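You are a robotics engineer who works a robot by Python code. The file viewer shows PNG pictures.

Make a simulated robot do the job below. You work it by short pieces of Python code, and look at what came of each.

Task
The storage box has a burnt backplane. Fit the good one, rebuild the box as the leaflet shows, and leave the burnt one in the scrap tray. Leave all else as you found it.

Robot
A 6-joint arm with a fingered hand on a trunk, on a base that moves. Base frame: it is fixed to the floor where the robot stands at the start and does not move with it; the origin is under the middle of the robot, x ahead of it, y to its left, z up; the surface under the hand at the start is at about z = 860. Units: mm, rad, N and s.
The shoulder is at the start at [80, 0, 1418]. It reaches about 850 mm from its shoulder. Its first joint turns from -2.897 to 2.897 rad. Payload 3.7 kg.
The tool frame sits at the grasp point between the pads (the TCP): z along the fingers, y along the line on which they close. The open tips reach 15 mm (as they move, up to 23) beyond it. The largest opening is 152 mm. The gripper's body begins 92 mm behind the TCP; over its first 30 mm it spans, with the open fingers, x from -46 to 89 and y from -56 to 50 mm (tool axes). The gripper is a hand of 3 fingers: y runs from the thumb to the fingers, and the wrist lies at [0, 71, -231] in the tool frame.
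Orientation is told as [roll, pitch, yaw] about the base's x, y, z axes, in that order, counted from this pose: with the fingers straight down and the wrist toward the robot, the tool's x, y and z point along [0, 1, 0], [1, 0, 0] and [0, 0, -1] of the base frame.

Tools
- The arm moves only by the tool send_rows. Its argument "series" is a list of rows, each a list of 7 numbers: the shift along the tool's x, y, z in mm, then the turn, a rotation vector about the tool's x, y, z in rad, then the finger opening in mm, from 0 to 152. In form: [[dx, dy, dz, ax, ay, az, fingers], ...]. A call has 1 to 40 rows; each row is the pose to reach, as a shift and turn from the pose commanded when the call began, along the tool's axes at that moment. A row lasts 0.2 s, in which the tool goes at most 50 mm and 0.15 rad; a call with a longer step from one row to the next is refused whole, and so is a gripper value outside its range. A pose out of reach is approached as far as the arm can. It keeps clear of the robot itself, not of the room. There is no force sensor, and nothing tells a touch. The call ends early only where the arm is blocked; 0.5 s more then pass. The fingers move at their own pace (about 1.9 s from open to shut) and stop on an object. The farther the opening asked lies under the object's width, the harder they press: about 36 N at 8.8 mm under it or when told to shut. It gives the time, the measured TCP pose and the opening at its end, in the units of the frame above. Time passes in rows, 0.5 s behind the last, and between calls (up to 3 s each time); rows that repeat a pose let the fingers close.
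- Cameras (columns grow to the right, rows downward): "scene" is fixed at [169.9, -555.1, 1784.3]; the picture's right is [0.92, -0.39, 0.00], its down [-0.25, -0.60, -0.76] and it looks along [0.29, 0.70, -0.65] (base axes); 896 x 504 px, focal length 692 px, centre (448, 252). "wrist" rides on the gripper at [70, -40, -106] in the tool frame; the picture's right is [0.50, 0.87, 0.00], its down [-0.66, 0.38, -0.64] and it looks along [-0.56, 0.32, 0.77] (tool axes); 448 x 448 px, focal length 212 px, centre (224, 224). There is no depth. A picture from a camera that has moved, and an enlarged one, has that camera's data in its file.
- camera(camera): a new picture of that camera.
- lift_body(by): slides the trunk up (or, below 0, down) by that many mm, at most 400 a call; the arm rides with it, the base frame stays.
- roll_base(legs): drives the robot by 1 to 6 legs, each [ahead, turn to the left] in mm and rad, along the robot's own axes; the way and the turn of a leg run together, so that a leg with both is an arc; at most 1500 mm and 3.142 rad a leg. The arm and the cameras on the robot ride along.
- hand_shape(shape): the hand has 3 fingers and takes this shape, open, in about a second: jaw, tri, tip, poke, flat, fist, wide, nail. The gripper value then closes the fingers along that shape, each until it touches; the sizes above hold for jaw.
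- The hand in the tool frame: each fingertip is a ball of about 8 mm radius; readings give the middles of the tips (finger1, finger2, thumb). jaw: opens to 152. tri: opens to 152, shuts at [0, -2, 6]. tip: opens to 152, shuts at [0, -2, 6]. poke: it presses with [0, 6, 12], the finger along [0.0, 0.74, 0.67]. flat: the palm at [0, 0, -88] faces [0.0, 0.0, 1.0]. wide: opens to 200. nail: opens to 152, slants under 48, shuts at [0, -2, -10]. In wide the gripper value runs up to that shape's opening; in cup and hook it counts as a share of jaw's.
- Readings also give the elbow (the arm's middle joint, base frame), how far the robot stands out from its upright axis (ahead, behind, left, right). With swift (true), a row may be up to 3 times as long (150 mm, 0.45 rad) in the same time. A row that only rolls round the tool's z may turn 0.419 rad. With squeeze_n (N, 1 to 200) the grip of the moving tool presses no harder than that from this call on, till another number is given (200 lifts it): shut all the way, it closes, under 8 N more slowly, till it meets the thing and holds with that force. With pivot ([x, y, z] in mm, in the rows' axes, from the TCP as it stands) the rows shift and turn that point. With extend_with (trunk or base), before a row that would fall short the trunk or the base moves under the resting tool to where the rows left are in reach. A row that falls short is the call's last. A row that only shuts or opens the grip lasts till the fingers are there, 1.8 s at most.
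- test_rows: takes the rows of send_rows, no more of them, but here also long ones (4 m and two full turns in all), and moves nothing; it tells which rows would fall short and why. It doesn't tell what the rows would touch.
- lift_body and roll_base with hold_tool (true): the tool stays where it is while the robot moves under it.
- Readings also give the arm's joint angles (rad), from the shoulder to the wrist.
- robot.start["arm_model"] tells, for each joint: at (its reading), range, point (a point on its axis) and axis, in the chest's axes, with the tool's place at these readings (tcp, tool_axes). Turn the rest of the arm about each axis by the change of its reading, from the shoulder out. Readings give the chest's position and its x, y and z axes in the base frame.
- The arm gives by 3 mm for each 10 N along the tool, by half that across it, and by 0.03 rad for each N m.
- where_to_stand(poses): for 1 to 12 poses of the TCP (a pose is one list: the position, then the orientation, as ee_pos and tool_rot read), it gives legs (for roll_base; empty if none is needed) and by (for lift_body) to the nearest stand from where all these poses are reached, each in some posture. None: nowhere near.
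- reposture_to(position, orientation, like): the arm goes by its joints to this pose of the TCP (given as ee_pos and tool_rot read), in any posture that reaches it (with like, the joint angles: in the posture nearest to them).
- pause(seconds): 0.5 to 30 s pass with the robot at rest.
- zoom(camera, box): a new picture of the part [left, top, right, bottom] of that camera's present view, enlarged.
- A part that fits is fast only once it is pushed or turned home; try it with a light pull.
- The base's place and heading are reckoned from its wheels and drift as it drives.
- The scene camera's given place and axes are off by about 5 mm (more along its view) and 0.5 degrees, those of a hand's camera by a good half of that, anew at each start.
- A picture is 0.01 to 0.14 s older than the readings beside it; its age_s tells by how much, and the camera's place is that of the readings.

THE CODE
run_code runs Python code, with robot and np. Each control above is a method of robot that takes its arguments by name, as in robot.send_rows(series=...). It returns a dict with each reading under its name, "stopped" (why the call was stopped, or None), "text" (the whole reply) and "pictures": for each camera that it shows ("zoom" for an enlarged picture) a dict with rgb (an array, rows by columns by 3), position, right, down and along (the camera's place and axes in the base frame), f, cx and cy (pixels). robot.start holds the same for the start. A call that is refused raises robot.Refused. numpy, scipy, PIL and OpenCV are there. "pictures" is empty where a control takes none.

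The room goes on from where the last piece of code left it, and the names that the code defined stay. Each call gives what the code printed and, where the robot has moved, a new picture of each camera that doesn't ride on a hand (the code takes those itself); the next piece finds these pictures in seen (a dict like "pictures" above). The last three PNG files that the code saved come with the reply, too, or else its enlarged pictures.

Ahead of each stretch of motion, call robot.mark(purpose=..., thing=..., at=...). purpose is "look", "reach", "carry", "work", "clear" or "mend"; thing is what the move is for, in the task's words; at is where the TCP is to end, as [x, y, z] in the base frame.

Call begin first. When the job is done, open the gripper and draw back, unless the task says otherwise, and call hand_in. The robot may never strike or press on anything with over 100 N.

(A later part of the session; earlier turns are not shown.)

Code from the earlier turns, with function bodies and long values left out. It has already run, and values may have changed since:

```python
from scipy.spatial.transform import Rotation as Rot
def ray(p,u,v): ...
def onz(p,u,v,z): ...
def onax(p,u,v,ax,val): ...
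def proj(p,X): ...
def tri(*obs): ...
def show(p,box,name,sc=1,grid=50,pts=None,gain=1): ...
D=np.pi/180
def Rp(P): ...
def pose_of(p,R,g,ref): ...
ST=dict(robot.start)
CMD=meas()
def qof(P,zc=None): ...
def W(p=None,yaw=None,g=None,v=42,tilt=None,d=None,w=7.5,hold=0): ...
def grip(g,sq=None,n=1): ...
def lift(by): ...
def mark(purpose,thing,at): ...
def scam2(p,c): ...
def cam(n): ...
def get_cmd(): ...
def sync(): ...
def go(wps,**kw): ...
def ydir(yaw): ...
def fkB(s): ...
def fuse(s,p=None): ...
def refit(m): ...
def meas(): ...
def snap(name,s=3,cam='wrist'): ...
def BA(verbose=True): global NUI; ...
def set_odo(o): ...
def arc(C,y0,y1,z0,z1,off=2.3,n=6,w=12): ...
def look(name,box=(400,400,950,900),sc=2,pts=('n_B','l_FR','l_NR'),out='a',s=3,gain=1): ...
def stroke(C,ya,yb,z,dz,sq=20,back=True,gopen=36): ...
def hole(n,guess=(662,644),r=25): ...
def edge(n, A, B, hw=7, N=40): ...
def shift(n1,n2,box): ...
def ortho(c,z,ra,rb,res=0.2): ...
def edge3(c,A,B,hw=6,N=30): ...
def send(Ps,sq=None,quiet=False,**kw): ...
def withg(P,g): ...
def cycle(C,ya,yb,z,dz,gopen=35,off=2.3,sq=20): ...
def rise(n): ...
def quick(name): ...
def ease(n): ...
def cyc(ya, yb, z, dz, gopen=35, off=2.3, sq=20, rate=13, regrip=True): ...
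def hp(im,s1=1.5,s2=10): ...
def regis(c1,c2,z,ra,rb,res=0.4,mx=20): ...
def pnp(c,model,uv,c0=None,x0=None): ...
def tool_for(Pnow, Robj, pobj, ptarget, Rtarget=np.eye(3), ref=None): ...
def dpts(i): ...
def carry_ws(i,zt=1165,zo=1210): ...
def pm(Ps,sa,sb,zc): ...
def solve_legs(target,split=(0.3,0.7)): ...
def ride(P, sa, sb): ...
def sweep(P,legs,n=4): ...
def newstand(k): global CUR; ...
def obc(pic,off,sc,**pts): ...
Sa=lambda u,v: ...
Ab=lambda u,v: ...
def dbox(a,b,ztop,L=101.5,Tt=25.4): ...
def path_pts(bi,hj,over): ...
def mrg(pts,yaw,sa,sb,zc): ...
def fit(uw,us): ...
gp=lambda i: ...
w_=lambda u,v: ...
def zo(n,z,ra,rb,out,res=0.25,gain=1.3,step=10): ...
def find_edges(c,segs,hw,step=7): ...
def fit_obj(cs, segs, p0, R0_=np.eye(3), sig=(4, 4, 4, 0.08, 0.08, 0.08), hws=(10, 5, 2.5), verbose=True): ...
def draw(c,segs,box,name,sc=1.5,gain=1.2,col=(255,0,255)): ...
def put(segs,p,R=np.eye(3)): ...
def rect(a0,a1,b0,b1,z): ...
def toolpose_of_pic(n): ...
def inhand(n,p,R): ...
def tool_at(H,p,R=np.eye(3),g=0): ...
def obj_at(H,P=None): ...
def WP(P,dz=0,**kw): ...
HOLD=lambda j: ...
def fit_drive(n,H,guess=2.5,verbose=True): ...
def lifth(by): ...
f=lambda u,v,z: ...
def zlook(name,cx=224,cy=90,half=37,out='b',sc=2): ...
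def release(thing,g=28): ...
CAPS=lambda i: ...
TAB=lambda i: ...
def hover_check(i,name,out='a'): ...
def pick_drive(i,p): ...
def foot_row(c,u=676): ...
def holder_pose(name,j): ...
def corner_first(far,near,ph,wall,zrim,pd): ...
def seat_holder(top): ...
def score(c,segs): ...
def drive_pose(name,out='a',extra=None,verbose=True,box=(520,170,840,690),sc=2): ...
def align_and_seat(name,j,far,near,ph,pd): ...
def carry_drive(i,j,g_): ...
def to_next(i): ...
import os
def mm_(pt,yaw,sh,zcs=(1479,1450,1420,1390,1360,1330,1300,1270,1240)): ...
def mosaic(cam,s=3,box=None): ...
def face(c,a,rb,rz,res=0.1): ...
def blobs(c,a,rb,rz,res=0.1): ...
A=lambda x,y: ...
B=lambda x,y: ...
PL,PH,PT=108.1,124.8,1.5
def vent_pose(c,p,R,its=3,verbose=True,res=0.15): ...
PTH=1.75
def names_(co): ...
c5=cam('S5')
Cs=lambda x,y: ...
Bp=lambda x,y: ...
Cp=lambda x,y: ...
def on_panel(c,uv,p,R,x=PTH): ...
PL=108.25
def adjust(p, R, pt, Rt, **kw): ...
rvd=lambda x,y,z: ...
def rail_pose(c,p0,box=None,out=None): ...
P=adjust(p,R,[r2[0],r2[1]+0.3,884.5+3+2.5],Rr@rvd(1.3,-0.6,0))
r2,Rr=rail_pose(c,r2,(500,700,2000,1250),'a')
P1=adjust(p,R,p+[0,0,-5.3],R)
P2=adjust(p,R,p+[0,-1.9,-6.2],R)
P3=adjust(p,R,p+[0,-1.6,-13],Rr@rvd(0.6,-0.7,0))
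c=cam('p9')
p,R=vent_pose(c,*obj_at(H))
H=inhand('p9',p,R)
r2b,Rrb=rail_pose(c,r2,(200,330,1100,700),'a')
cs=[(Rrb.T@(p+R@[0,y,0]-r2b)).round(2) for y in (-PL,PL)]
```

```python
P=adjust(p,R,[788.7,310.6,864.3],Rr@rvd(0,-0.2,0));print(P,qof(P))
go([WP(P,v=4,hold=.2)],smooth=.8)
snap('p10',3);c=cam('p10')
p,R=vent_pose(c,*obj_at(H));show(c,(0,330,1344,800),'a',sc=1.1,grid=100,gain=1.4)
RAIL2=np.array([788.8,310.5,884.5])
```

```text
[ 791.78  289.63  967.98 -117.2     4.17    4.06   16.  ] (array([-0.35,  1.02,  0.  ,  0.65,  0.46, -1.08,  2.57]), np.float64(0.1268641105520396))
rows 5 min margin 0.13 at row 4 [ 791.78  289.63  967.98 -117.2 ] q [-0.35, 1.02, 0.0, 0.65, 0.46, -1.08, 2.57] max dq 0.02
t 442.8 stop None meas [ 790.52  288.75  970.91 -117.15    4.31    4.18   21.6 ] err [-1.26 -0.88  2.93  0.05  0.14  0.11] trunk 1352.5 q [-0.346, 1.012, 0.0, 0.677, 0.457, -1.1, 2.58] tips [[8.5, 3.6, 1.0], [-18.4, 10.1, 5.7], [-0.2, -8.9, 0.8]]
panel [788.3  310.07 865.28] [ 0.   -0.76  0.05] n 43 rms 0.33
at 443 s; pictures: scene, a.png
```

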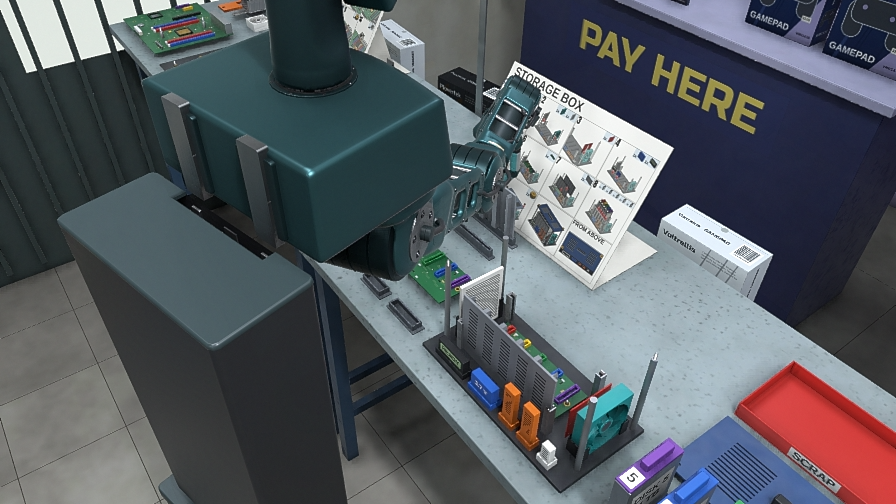

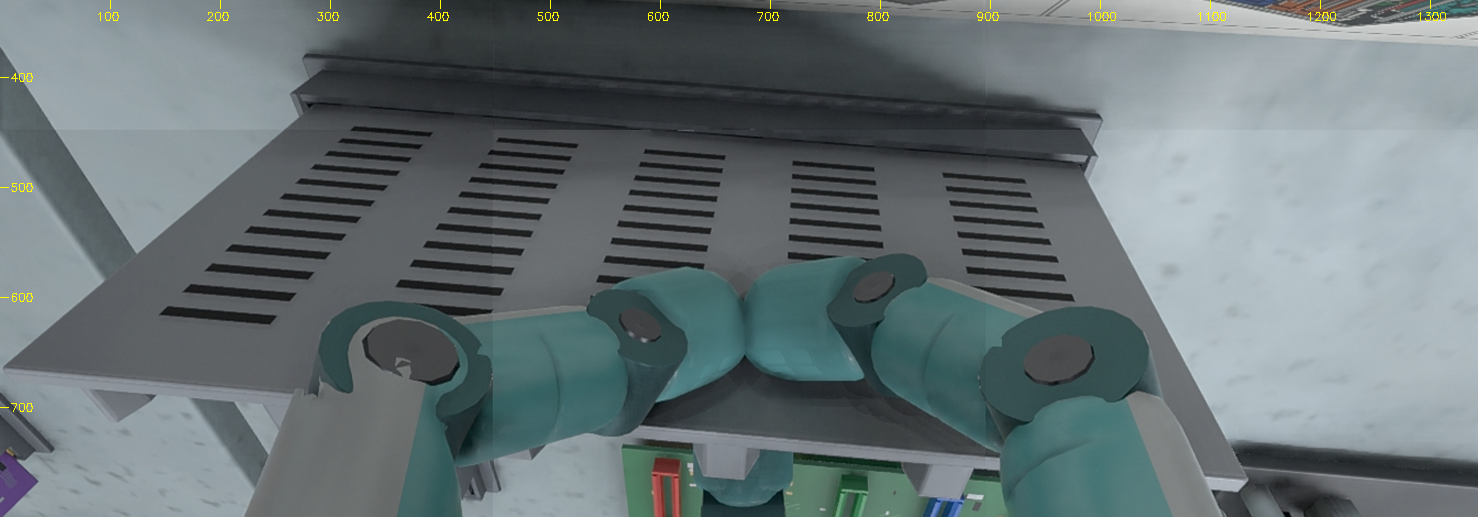

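```python
release('far side panel',g=42)
mark('clear','far side panel',CMD[:3]+[0,0,122]);lift(122)
snap('p11',4);c=cam('p11');pFr,RFr=vent_pose(c,p,R)
show(c,(0,250,1792,1200),'b',sc=.9,grid=100,gain=1.3)
mark('reach','near side panel',[539,-49.6,982])
ws=[W([745,140,1086],yaw=-119,tilt=(2,2),g=38),W([690,-10,1080],yaw=-120,tilt=(0,0),g=34),W([570,-48,1048],g=31,v=34),W([543,-49.5,1027],v=16,hold=.3)]
go(ws,smooth=2)
c=look('n0',box=(0,200,1344,1100),sc=1.15,pts=[(538.2,38.6,997.3),(538.2,-177.9,997.3)],out='a',gain=1.3)
```

```text
t 445.9 stop None meas [ 791.14  289.09 1090.28 -117.07    4.39    4.22   41.5 ] err [-0.64 -0.54  0.3   0.13  0.22  0.15] trunk 1475.2 q [-0.346, 1.014, 0.0, 0.665, 0.461, -1.091, 2.574] tips [[25.7, 15.2, 5.8], [-25.4, 15.6, 5.8], [0.3, -30.2, 6.2]]
panel [789.18 309.74 865.47] [ 0.01 -1.29  0.04] n 60 rms 0.12
rows 16 min margin 0.16 at row 11 [ 587.51  -42.24 1052.24 -120.  ] q [0.23, 0.01, 0.0, 2.3, 0.61, -1.84, 2.41] max dq 0.24
t 449.6 stop None meas [ 541.34  -50.16 1029.2  -119.78    0.21    0.09   31.8 ] err [-1.66 -0.66  2.2   0.22  0.21  0.09] trunk 1475.1 q [0.267, -0.168, 0.0, 2.375, 0.623, -1.785, 2.33] tips [[20.9, 12.2, 5.9], [-19.8, 11.9, 5.9], [-0.6, -23.6, 6.0]]
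at 450 s; pictures: scene, b.png, a.png
```

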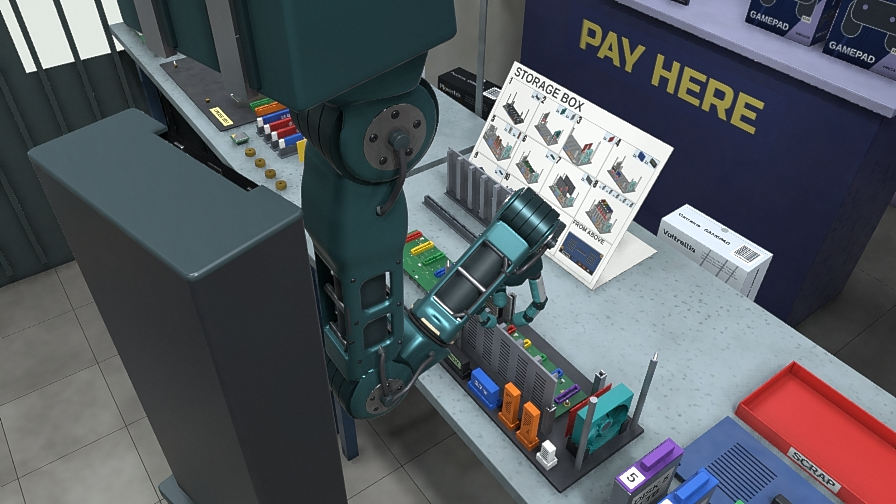

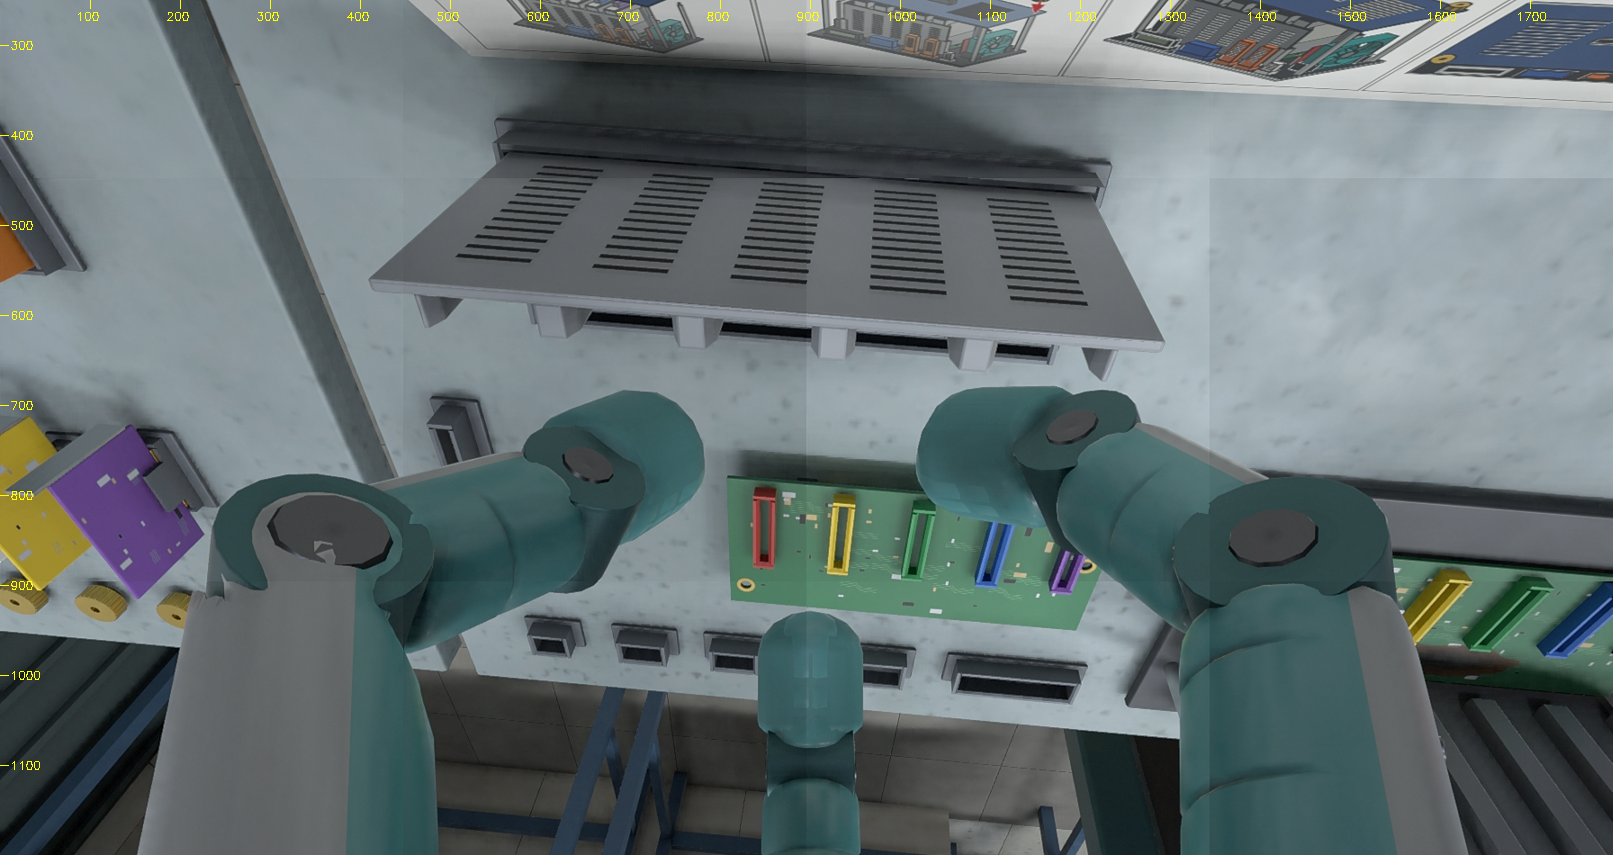

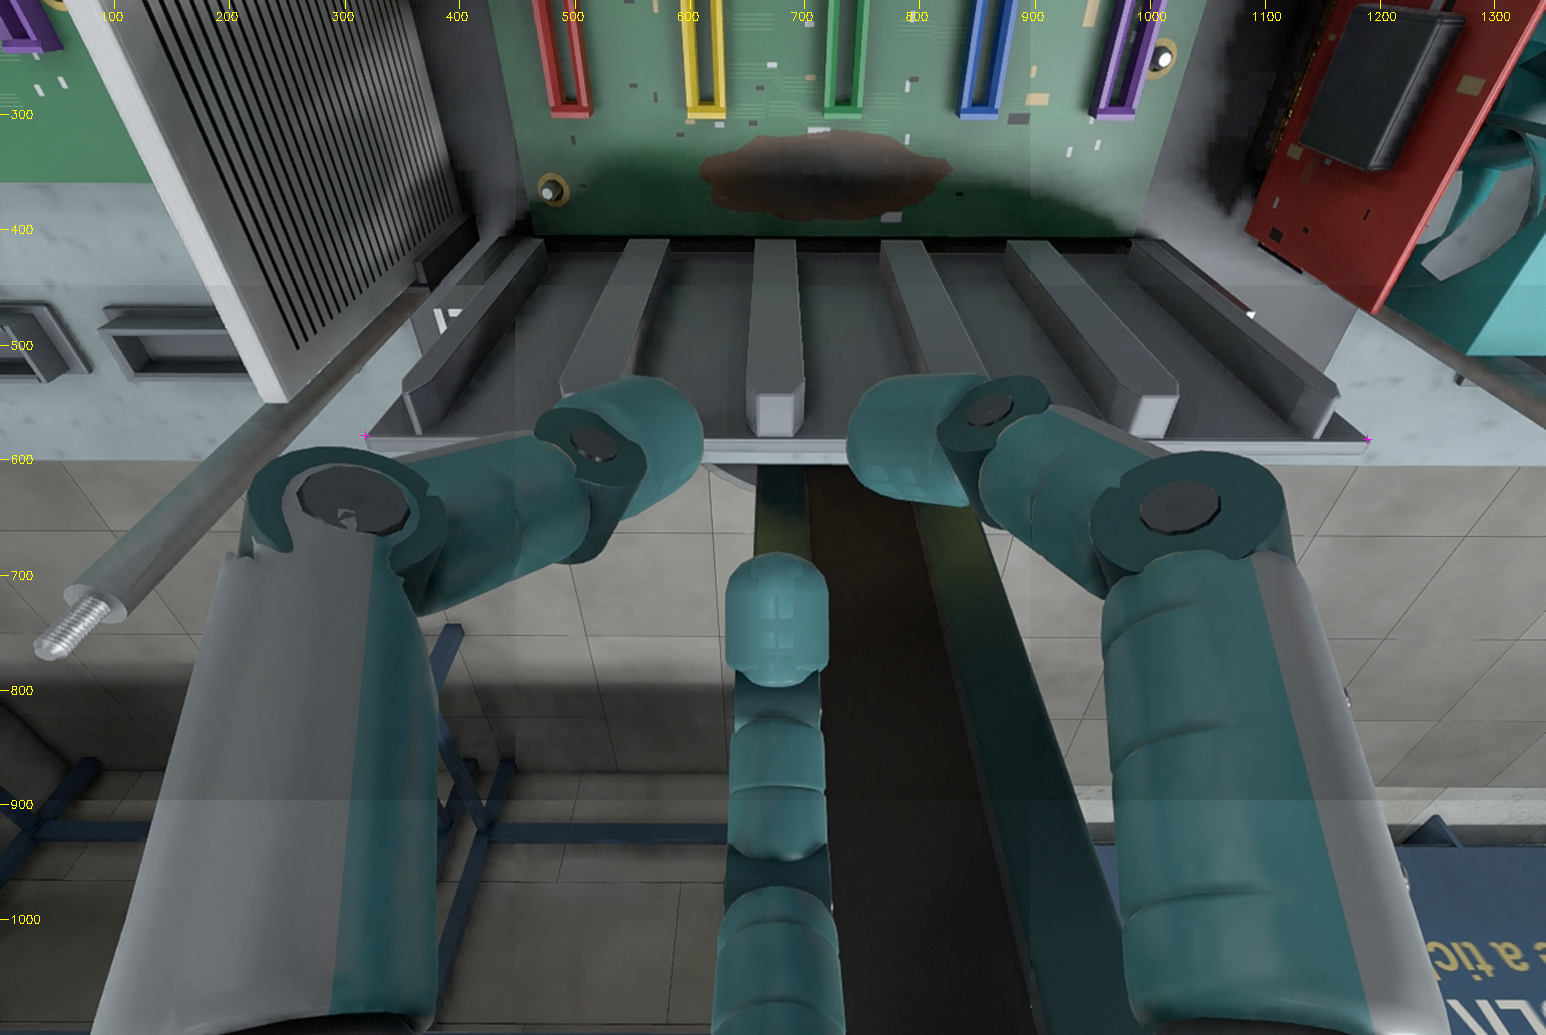

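```python
snap('n0z',6);c=cam('n0z');snap('S6',6,'scene')
show(c,(600,760,1500,1240),'a',sc=1.8,grid=50,gain=1.6)
show(c,(1500,760,2400,1240),'b',sc=1.8,grid=50,gain=1.6)
show(c,(760,0,2200,860),'c',sc=1.15,grid=100,gain=1.3)
```

```text
at 450 s; pictures: a.png, b.png, c.png
```

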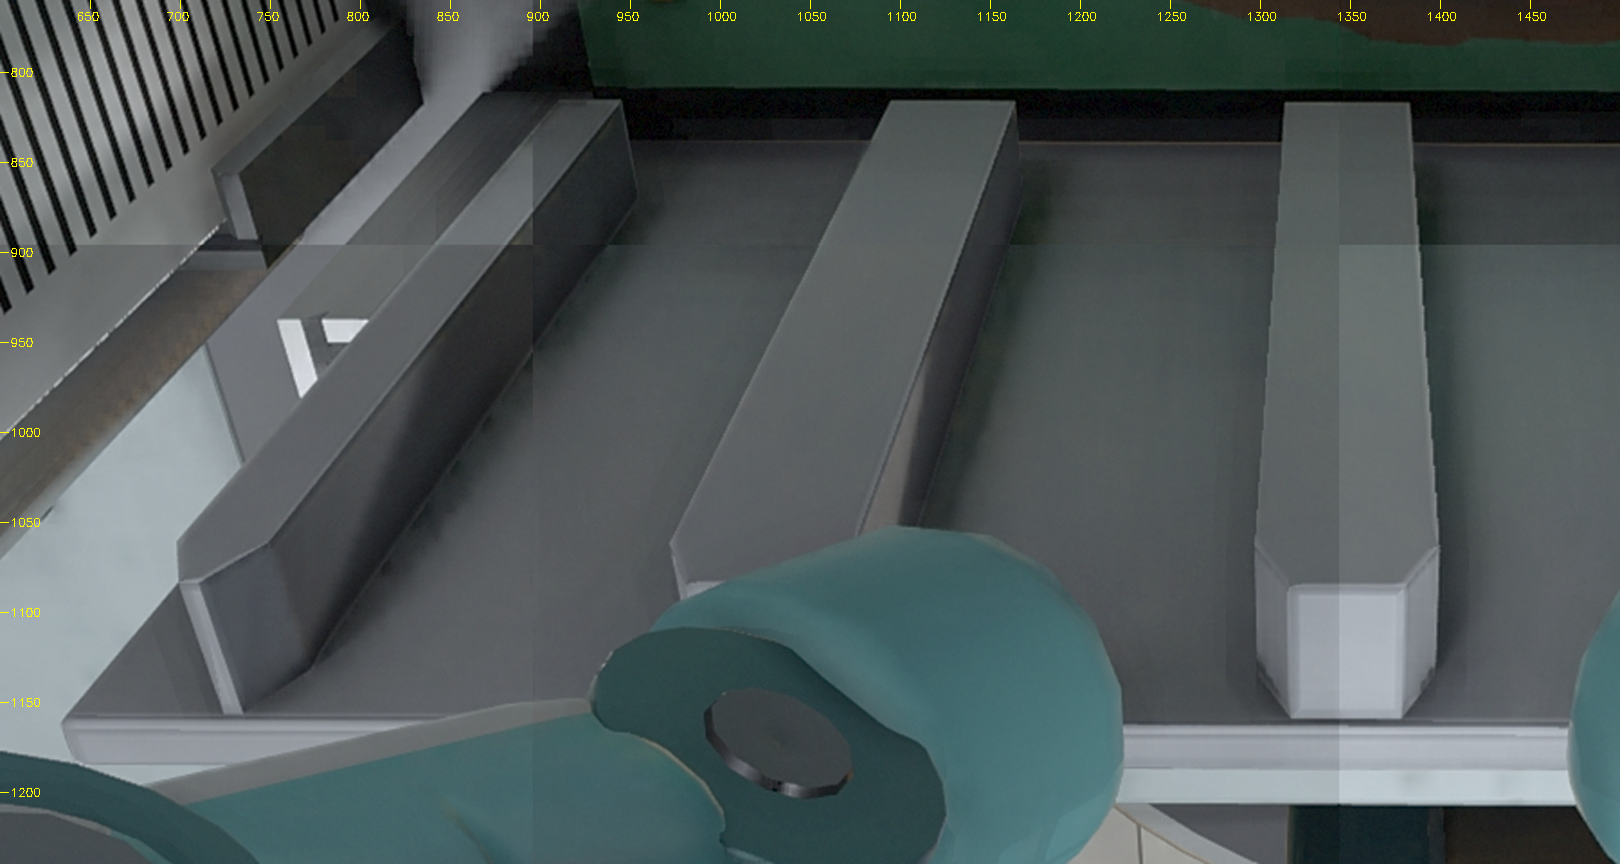

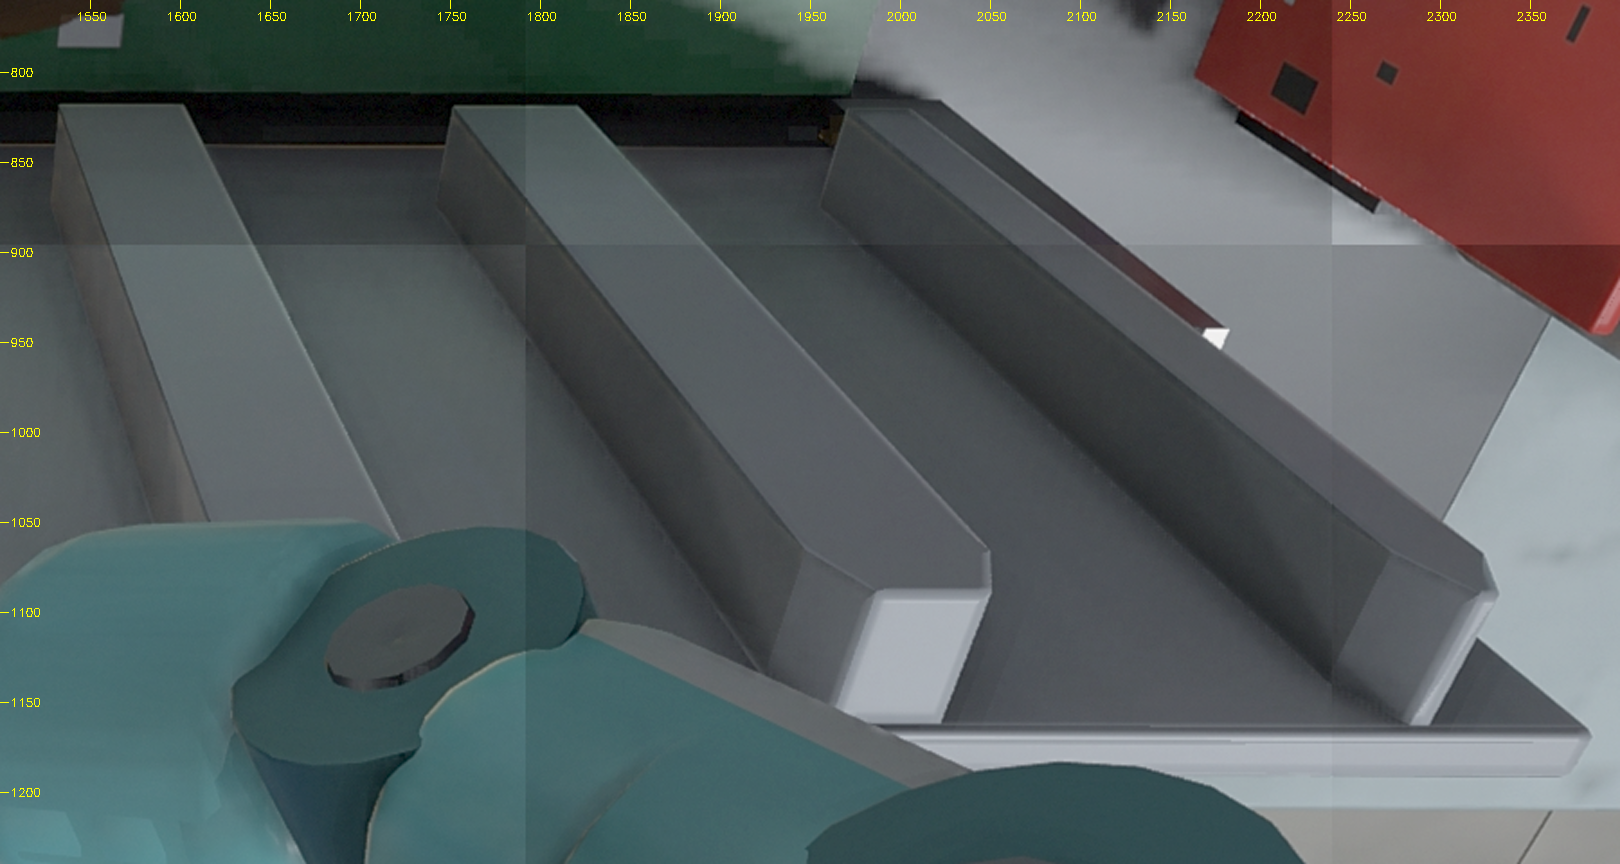

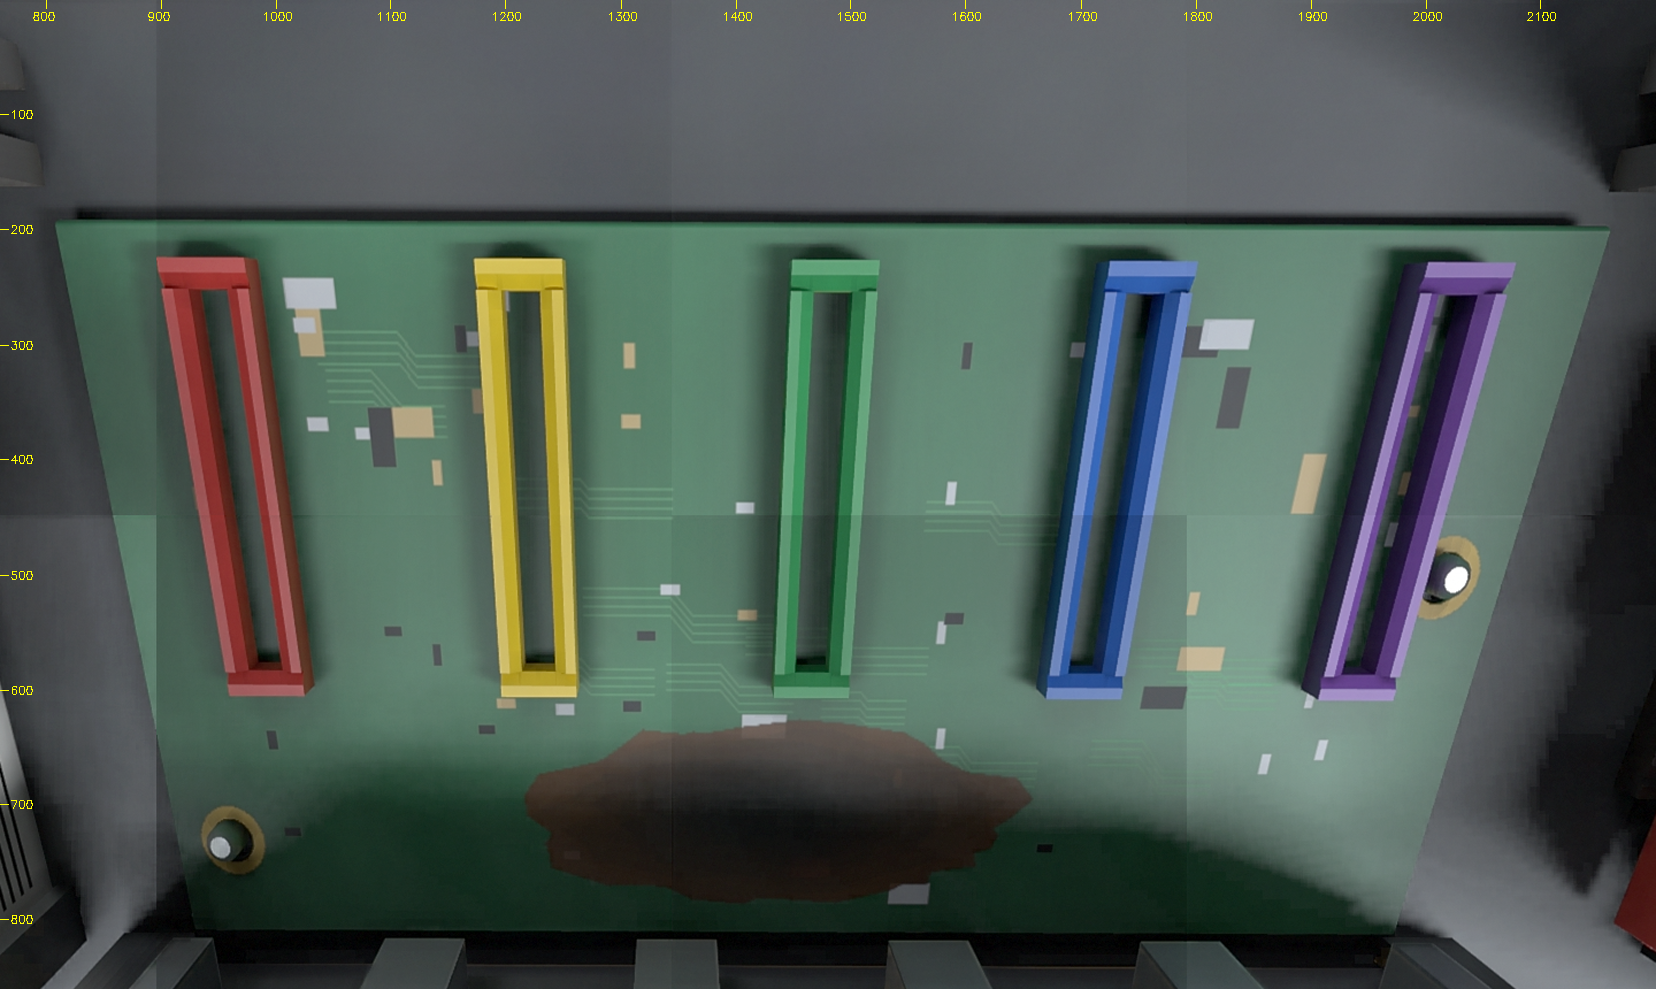

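```python
Aa=lambda x,y:(600+x/1.8,760+y/1.8);Bb=lambda x,y:(1500+x/1.8,760+y/1.8);Cc=lambda x,y:(760+x/1.15,y/1.15)
for a_ in (537.6,538.2):
    print(a_,'TL',onax(c,*Aa(62,720),0,a_),'TR',onax(c,*Bb(1591,732),0,a_),'bot',onax(c,*Aa(1150,143),0,a_),onax(c,*Bb(700,146),0,a_),'ribfoot',onax(c,*Aa(637,197),0,a_),onax(c,*Bb(438,205),0,a_))
for a_ in (548,):
    print(a_,np.round([onax(c,*uv,0,a_)[1:] for uv in (Aa(562,100),Aa(622,100),Aa(891,100),Aa(1015,101),Aa(1285,102),Aa(1410,103),Bb(59,104),Bb(184,104),Bb(453,106),Bb(578,106),Bb(846,109),Bb(907,109))],1).tolist())
    print(np.round([onax(c,*uv,0,a_)[1:] for uv in (Aa(177,543),Aa(271,543),Aa(180,582),Aa(198,582),Aa(1255,546),Aa(1439,547),Aa(1290,586),Aa(1405,586),Bb(803,546),Bb(989,551),Bb(876,591),Bb(990,591))],1).tolist())
for z in (880,881,882):
    print(z,'board',np.round([onz(c,*Cc(*uv),z)[:2] for uv in ((56,224),(1609,231),(196,929),(1395,935))],1).tolist(),'rings',np.round([onz(c,*Cc(*uv),z)[:2] for uv in ((233,840),(1443,577))],1).tolist())
for z in (887,888,889,890):
    print(z,'sockets',np.round([onz(c,*Cc(*uv),z)[:2] for uv in ((157,258),(246,258),(1427,263),(1515,264),(229,695),(303,695),(1320,700),(1394,700))],1).tolist())
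c6=cam('S6');u=proj(c6,[588,-69,880]);print(u)
show(c6,(u[0]-560,u[1]-480,u[0]+560,u[1]+480),'a',sc=1.4,grid=100,gain=1.4);os.remove('b.png');os.remove('c.png')
```

```text
537.6 TL [537.6   39.08 996.96] TR [ 537.6  -179.38  996.72] bot [537.6  -28.52 878.31] [ 537.6  -156.2   877.63] ribfoot [537.6   23.32 895.39] [ 537.6  -123.27  895.9 ]
538.2 TL [538.2   38.46 997.92] TR [ 538.2  -178.46  997.69] bot [538.2  -28.66 880.11] [ 538.2  -155.45  879.43] ribfoot [538.2   22.81 897.07] [ 538.2  -122.75  897.58]
548 [[28.2, 897.7], [22.3, 897.6], [-4.5, 897.2], [-16.8, 897.4], [-43.7, 897.3], [-56.2, 897.5], [-83.0, 897.4], [-95.5, 897.2], [-122.3, 897.5], [-134.8, 897.3], [-161.3, 897.9], [-167.4, 897.8]]
[[30.1, 990.9], [23.7, 990.8], [27.8, 996.4], [26.6, 996.4], [-43.6, 990.7], [-56.3, 990.7], [-46.2, 996.3], [-53.8, 996.2], [-123.9, 989.9], [-136.5, 990.5], [-126.5, 996.2], [-134.2, 996.1]]
880 board [[631.3, 30.3], [631.3, -169.3], [543.9, 30.3], [543.7, -169.9]] rings [[557.7, 21.5], [593.9, -160.8]]
881 board [[631.3, 30.0], [631.2, -168.8], [544.2, 30.0], [544.0, -169.4]] rings [[558.0, 21.2], [594.0, -160.3]]
882 board [[631.2, 29.7], [631.2, -168.4], [544.5, 29.6], [544.4, -168.9]] rings [[558.2, 20.9], [594.1, -159.9]]
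887 sockets [[627.9, 16.2], [627.9, 4.9], [627.9, -144.3], [627.9, -155.4], [579.4, 16.3], [579.5, 5.4], [579.4, -144.8], [579.4, -155.7]]
888 sockets [[627.9, 15.9], [627.9, 4.7], [627.9, -143.9], [627.9, -155.0], [579.6, 16.1], [579.6, 5.2], [579.6, -144.4], [579.6, -155.2]]
889 sockets [[627.9, 15.6], [627.9, 4.5], [627.9, -143.5], [627.8, -154.6], [579.8, 15.8], [579.8, 5.0], [579.7, -144.0], [579.8, -154.8]]
890 sockets [[627.8, 15.4], [627.9, 4.3], [627.9, -143.1], [627.8, -154.1], [579.9, 15.5], [580.0, 4.7], [579.9, -143.6], [580.0, -154.4]]
[3157.07 2212.92]
at 450 s; pictures: a.png
```

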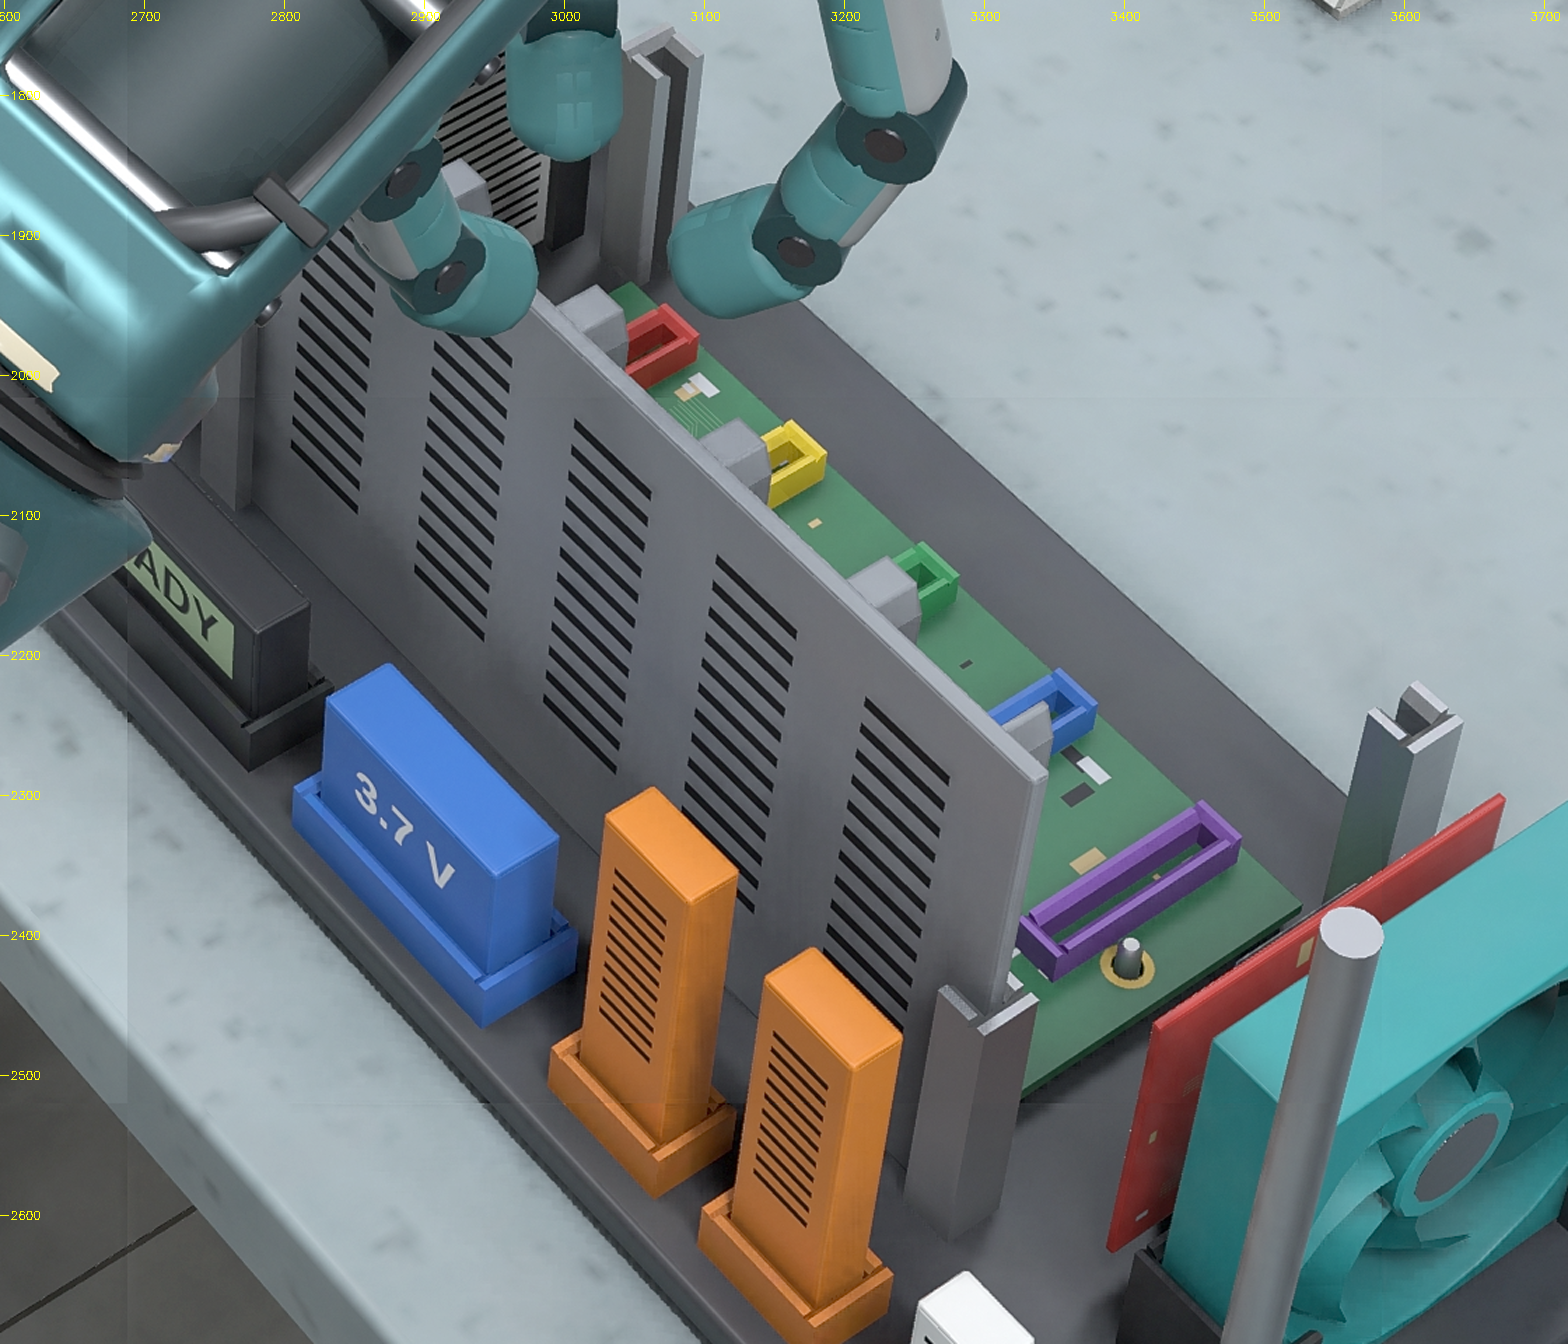

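```python
RIBS=[(100,93.7),(66.35,53.65),(26.35,13.65),(-13.65,-26.35),(-53.65,-66.35),(-93.7,-100)]
XF=PTH+10
def near_model(fingers=True):
    # panel with the ribs toward +x
    sg=[]
    for y1,y0 in RIBS:
        sg+=[[(XF,y1-.7,20.3),(XF,y0+.7,20.3)],[(XF,y1,22),(XF,y1,70)],[(XF,y0,22),(XF,y0,70)]]
    return np.array(sg)
NEAR=near_model()
TOPS=np.array([[(-PTH,PL-1,PH-.3),(-PTH,PL-22,PH-.3)],[(-PTH,-PL+1,PH-.3),(-PTH,-PL+45,PH-.3)],[(PTH,PL,PH-2),(PTH,PL,PH-18)],[(PTH,-PL,PH-2),(PTH,-PL,PH-18)],[(XF,-53.65,72),(XF,-53.65,117)],[(XF,-66.35,72),(XF,-66.35,117)],[(XF,100,72),(XF,100,117)],[(XF,-100,72),(XF,-100,117)]])
BOT=np.array([[(PTH,y1-7,0),(PTH,y1-20,0)] for y1 in (53.65,13.65,-20,-56)])
sg=np.vstack([NEAR,TOPS,BOT[1:]])
pN,RN=fit_obj(c,sg,[533.8,-69.8,872.8],rvd(0,1.3,0),sig=(3,3,3,.03,.03,.03),hws=(8,4,2.5))
draw(c,put(sg,pN,RN),(600,760,2400,1240),'b',sc=.9,gain=1.6)
gN=pN+RN@[PTH,20,112];print(gN)
mark('reach','near side panel',[538.5,gN[1],985])
go([W([gN[0]+4.8,gN[1]+.3,1003],v=12),W([gN[0]+4.5,gN[1]+.3,984],v=7),W([gN[0]+0.3,gN[1]+.3,984],g=26,v=4)],smooth=1)
grip(0,sq=26,n=2)
c=look('n1',box=(0,200,1344,1000),sc=1.15,pts=[],out='a',gain=1.3);print(np.linalg.norm(np.array(ST['fingertips'])[:,:2],axis=1))
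```

```text
fit [534.58 -69.98 873.5 ] rot [0.01 0.91 0.01] n 419 inl 0.85 med 0.26
[538.11 -50.   985.46]
rows 7 min margin 0.22 at row 0 [ 542.98  -49.55 1021.24 -120.  ] q [0.26, -0.18, 0.0, 2.35, 0.61, -1.75, 2.31] max dq 0.04
t 451.5 stop None meas [ 537.62  -50.19  987.38 -119.8     0.15    0.07   23.9 ] err [-0.79 -0.49  3.38  0.2   0.15  0.07] trunk 1475.1 q [0.269, -0.232, 0.0, 2.257, 0.607, -1.637, 2.222] tips [[16.1, 8.5, 6.6], [-15.5, 8.8, 6.7], [0.1, -20.1, 5.6]]
t 453.0 stop None meas [ 537.65  -49.41  986.48 -119.75    0.26    0.12   10.  ] err [-0.75  0.29  2.48  0.25  0.26  0.12] trunk 1475.1 q [0.267, -0.234, 0.0, 2.255, 0.609, -1.634, 2.222] tips [[12.4, 7.2, 6.2], [-7.7, 4.8, 5.8], [0.0, -12.6, 6.0]]
[14.34  9.07 12.6 ]
at 453 s; pictures: scene, b.png, a.png
```

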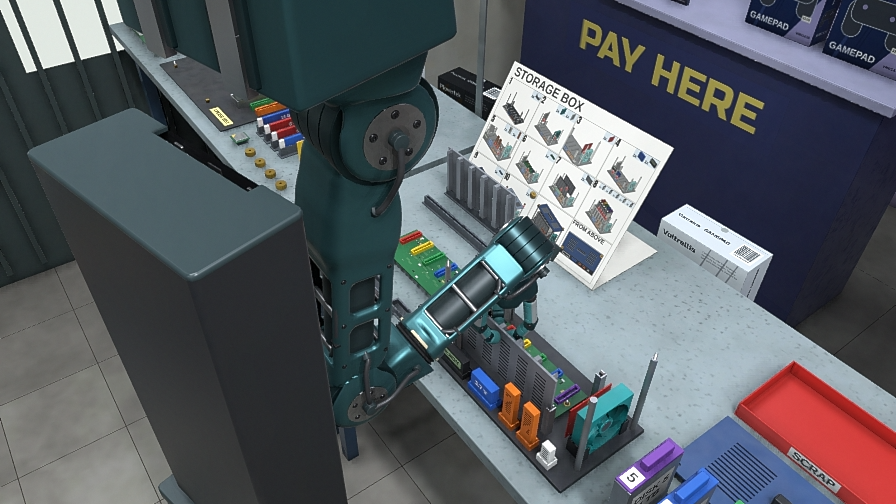

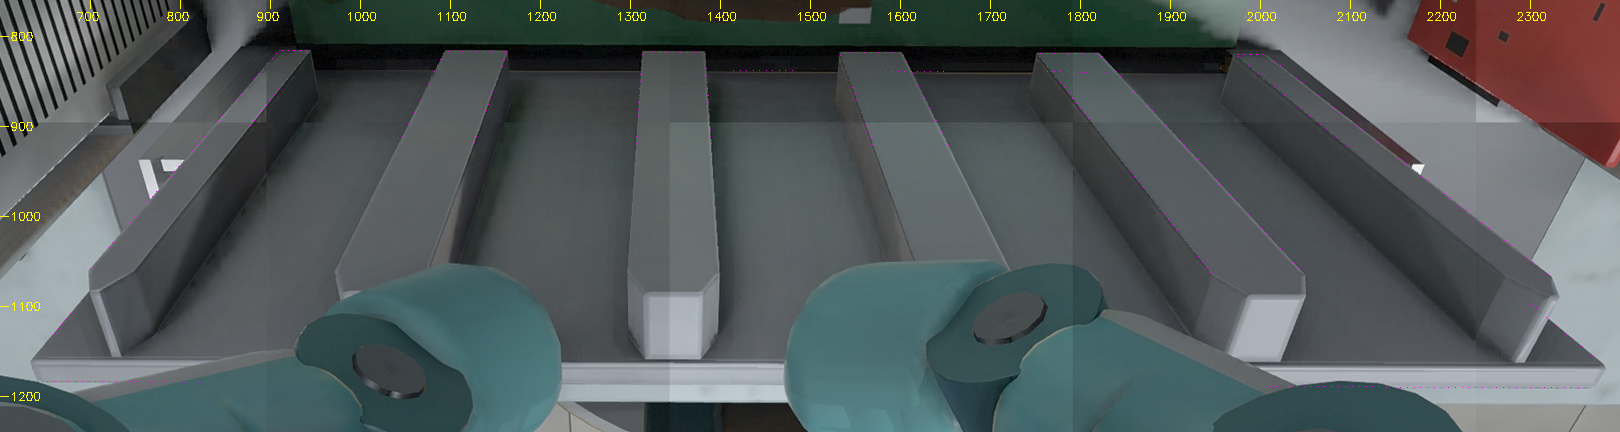

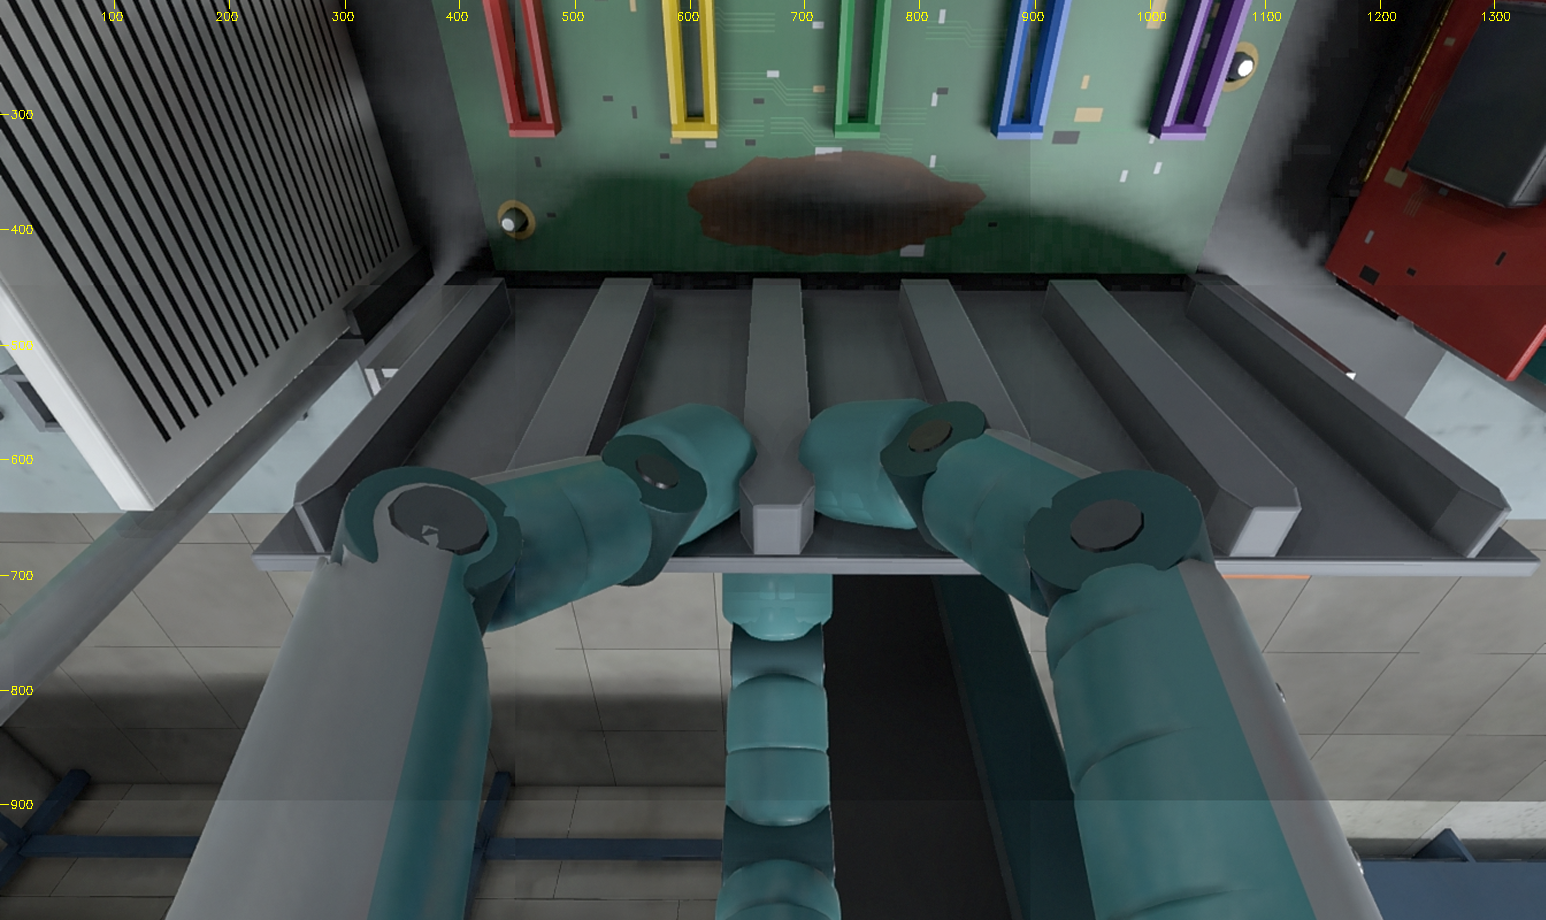

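```python
def near_pose(c,p,R,out=None,box=None,hws=(8,4,2),extra=None,sc=1.15,sig=(3,3,3,.04,.04,.04),verbose=True):
    sg=[]
    for k,(y1,y0) in enumerate(RIBS):
        zt=[112,55,70,50,112,112][k]
        sg+=[[(XF,y1-.7,20.3),(XF,y0+.7,20.3)],[(XF,y1,22),(XF,y1,zt)],[(XF,y0,22),(XF,y0,zt)]]
    sg+=[[(-PTH,PL-1,PH-.3),(-PTH,PL-12,PH-.3)],[(-PTH,-PL+1,PH-.3),(-PTH,-PL+50,PH-.3)],[(-PTH,0,PH-.3),(-PTH,42,PH-.3)],[(PTH,PL,PH-2),(PTH,PL,PH-12)],[(PTH,-PL,PH-2),(PTH,-PL,PH-12)]]
    sg+=[[(PTH,y1,0),(PTH,y0,0)] for y1,y0 in ((50,32),(10,-8),(-32,-46),(-76,-82))]
    sg=np.array(sg);k=c['f']/637
    p,R=fit_obj(c,sg,p,R,sig=sig,hws=[h*max(1,k*.75) for h in hws],verbose=verbose)
    if out: draw(c,put(sg,p,R) if extra is None else np.vstack([put(sg,p,R),extra]),box or np.array([150,330,1344,760])*k,out,sc=sc/k,gain=1.5)
    return p,R
p,R=near_pose(c,pN,RN);H=inhand('n1',p,R)
mark('work','near side panel',CMD[:3]+[-1,0,80])
go([W(d=[-0.8,0,15],v=4)],smooth=.6)
e=meas()-CMD;assert e[2]>-4 and ST['finger_gap']>5,(e,ST['finger_gap'])
go([W(d=[0,0,30],v=10),W(d=[0,-1,36],v=11,hold=.3)],smooth=1)
snap('n2',3);c=cam('n2');p,R=obj_at(H)
show(c,(0,200,1344,1000),'b',sc=1.15,grid=100,gain=1.3)
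best=[]
for rx in (0,2.5,5):
    dR=rvd(rx,0,0);x_=meas()[:3];best.append(near_pose(c,x_+dR@(p-x_),dR@R))
```

```text
fit [534.3  -69.69 873.3 ] rot [ 0.08  0.93 -0.01] n 303 inl 0.97 med 0.24
rows 5 min margin 0.27 at row 4 [ 537.61  -49.7   999.   -120.  ] q [0.26, -0.22, 0.0, 2.29, 0.6, -1.67, 2.26] max dq 0.01
t 454.5 stop None meas [ 536.15  -49.35 1000.54 -119.77    0.27   -0.03   10.3 ] err [-1.45  0.35  1.54  0.23  0.27 -0.03] trunk 1475.1 q [0.265, -0.225, 0.0, 2.304, 0.611, -1.677, 2.255] tips [[11.0, 6.5, 5.2], [-8.5, 4.2, 4.9], [0.0, -12.6, 6.0]]
rows 8 min margin 0.09 at row 7 [ 537.61  -50.7  1065.   -120.  ] q [0.27, -0.11, 0.0, 2.48, 0.65, -1.92, 2.43] max dq 0.04
t 456.6 stop None meas [ 537.22  -51.7  1066.49 -119.79    0.23    0.1    10.3 ] err [-0.38 -1.    1.49  0.21  0.23  0.1 ] trunk 1475.1 q [0.276, -0.103, 0.0, 2.484, 0.658, -1.929, 2.433] tips [[11.0, 6.5, 5.2], [-7.1, 3.4, 5.3], [0.0, -12.6, 6.0]]
fit [533.04 -72.26 953.71] rot [-0.14  1.44  0.2 ] n 299 inl 0.94 med 0.23
fit [533.92 -70.65 951.45] rot [1.44 0.47 0.2 ] n 277 inl 0.59 med 0.68
fit [534.06 -64.26 953.53] rot [4.12 1.26 0.47] n 172 inl 0.38 med 1.62
at 457 s; pictures: scene, b.png
```

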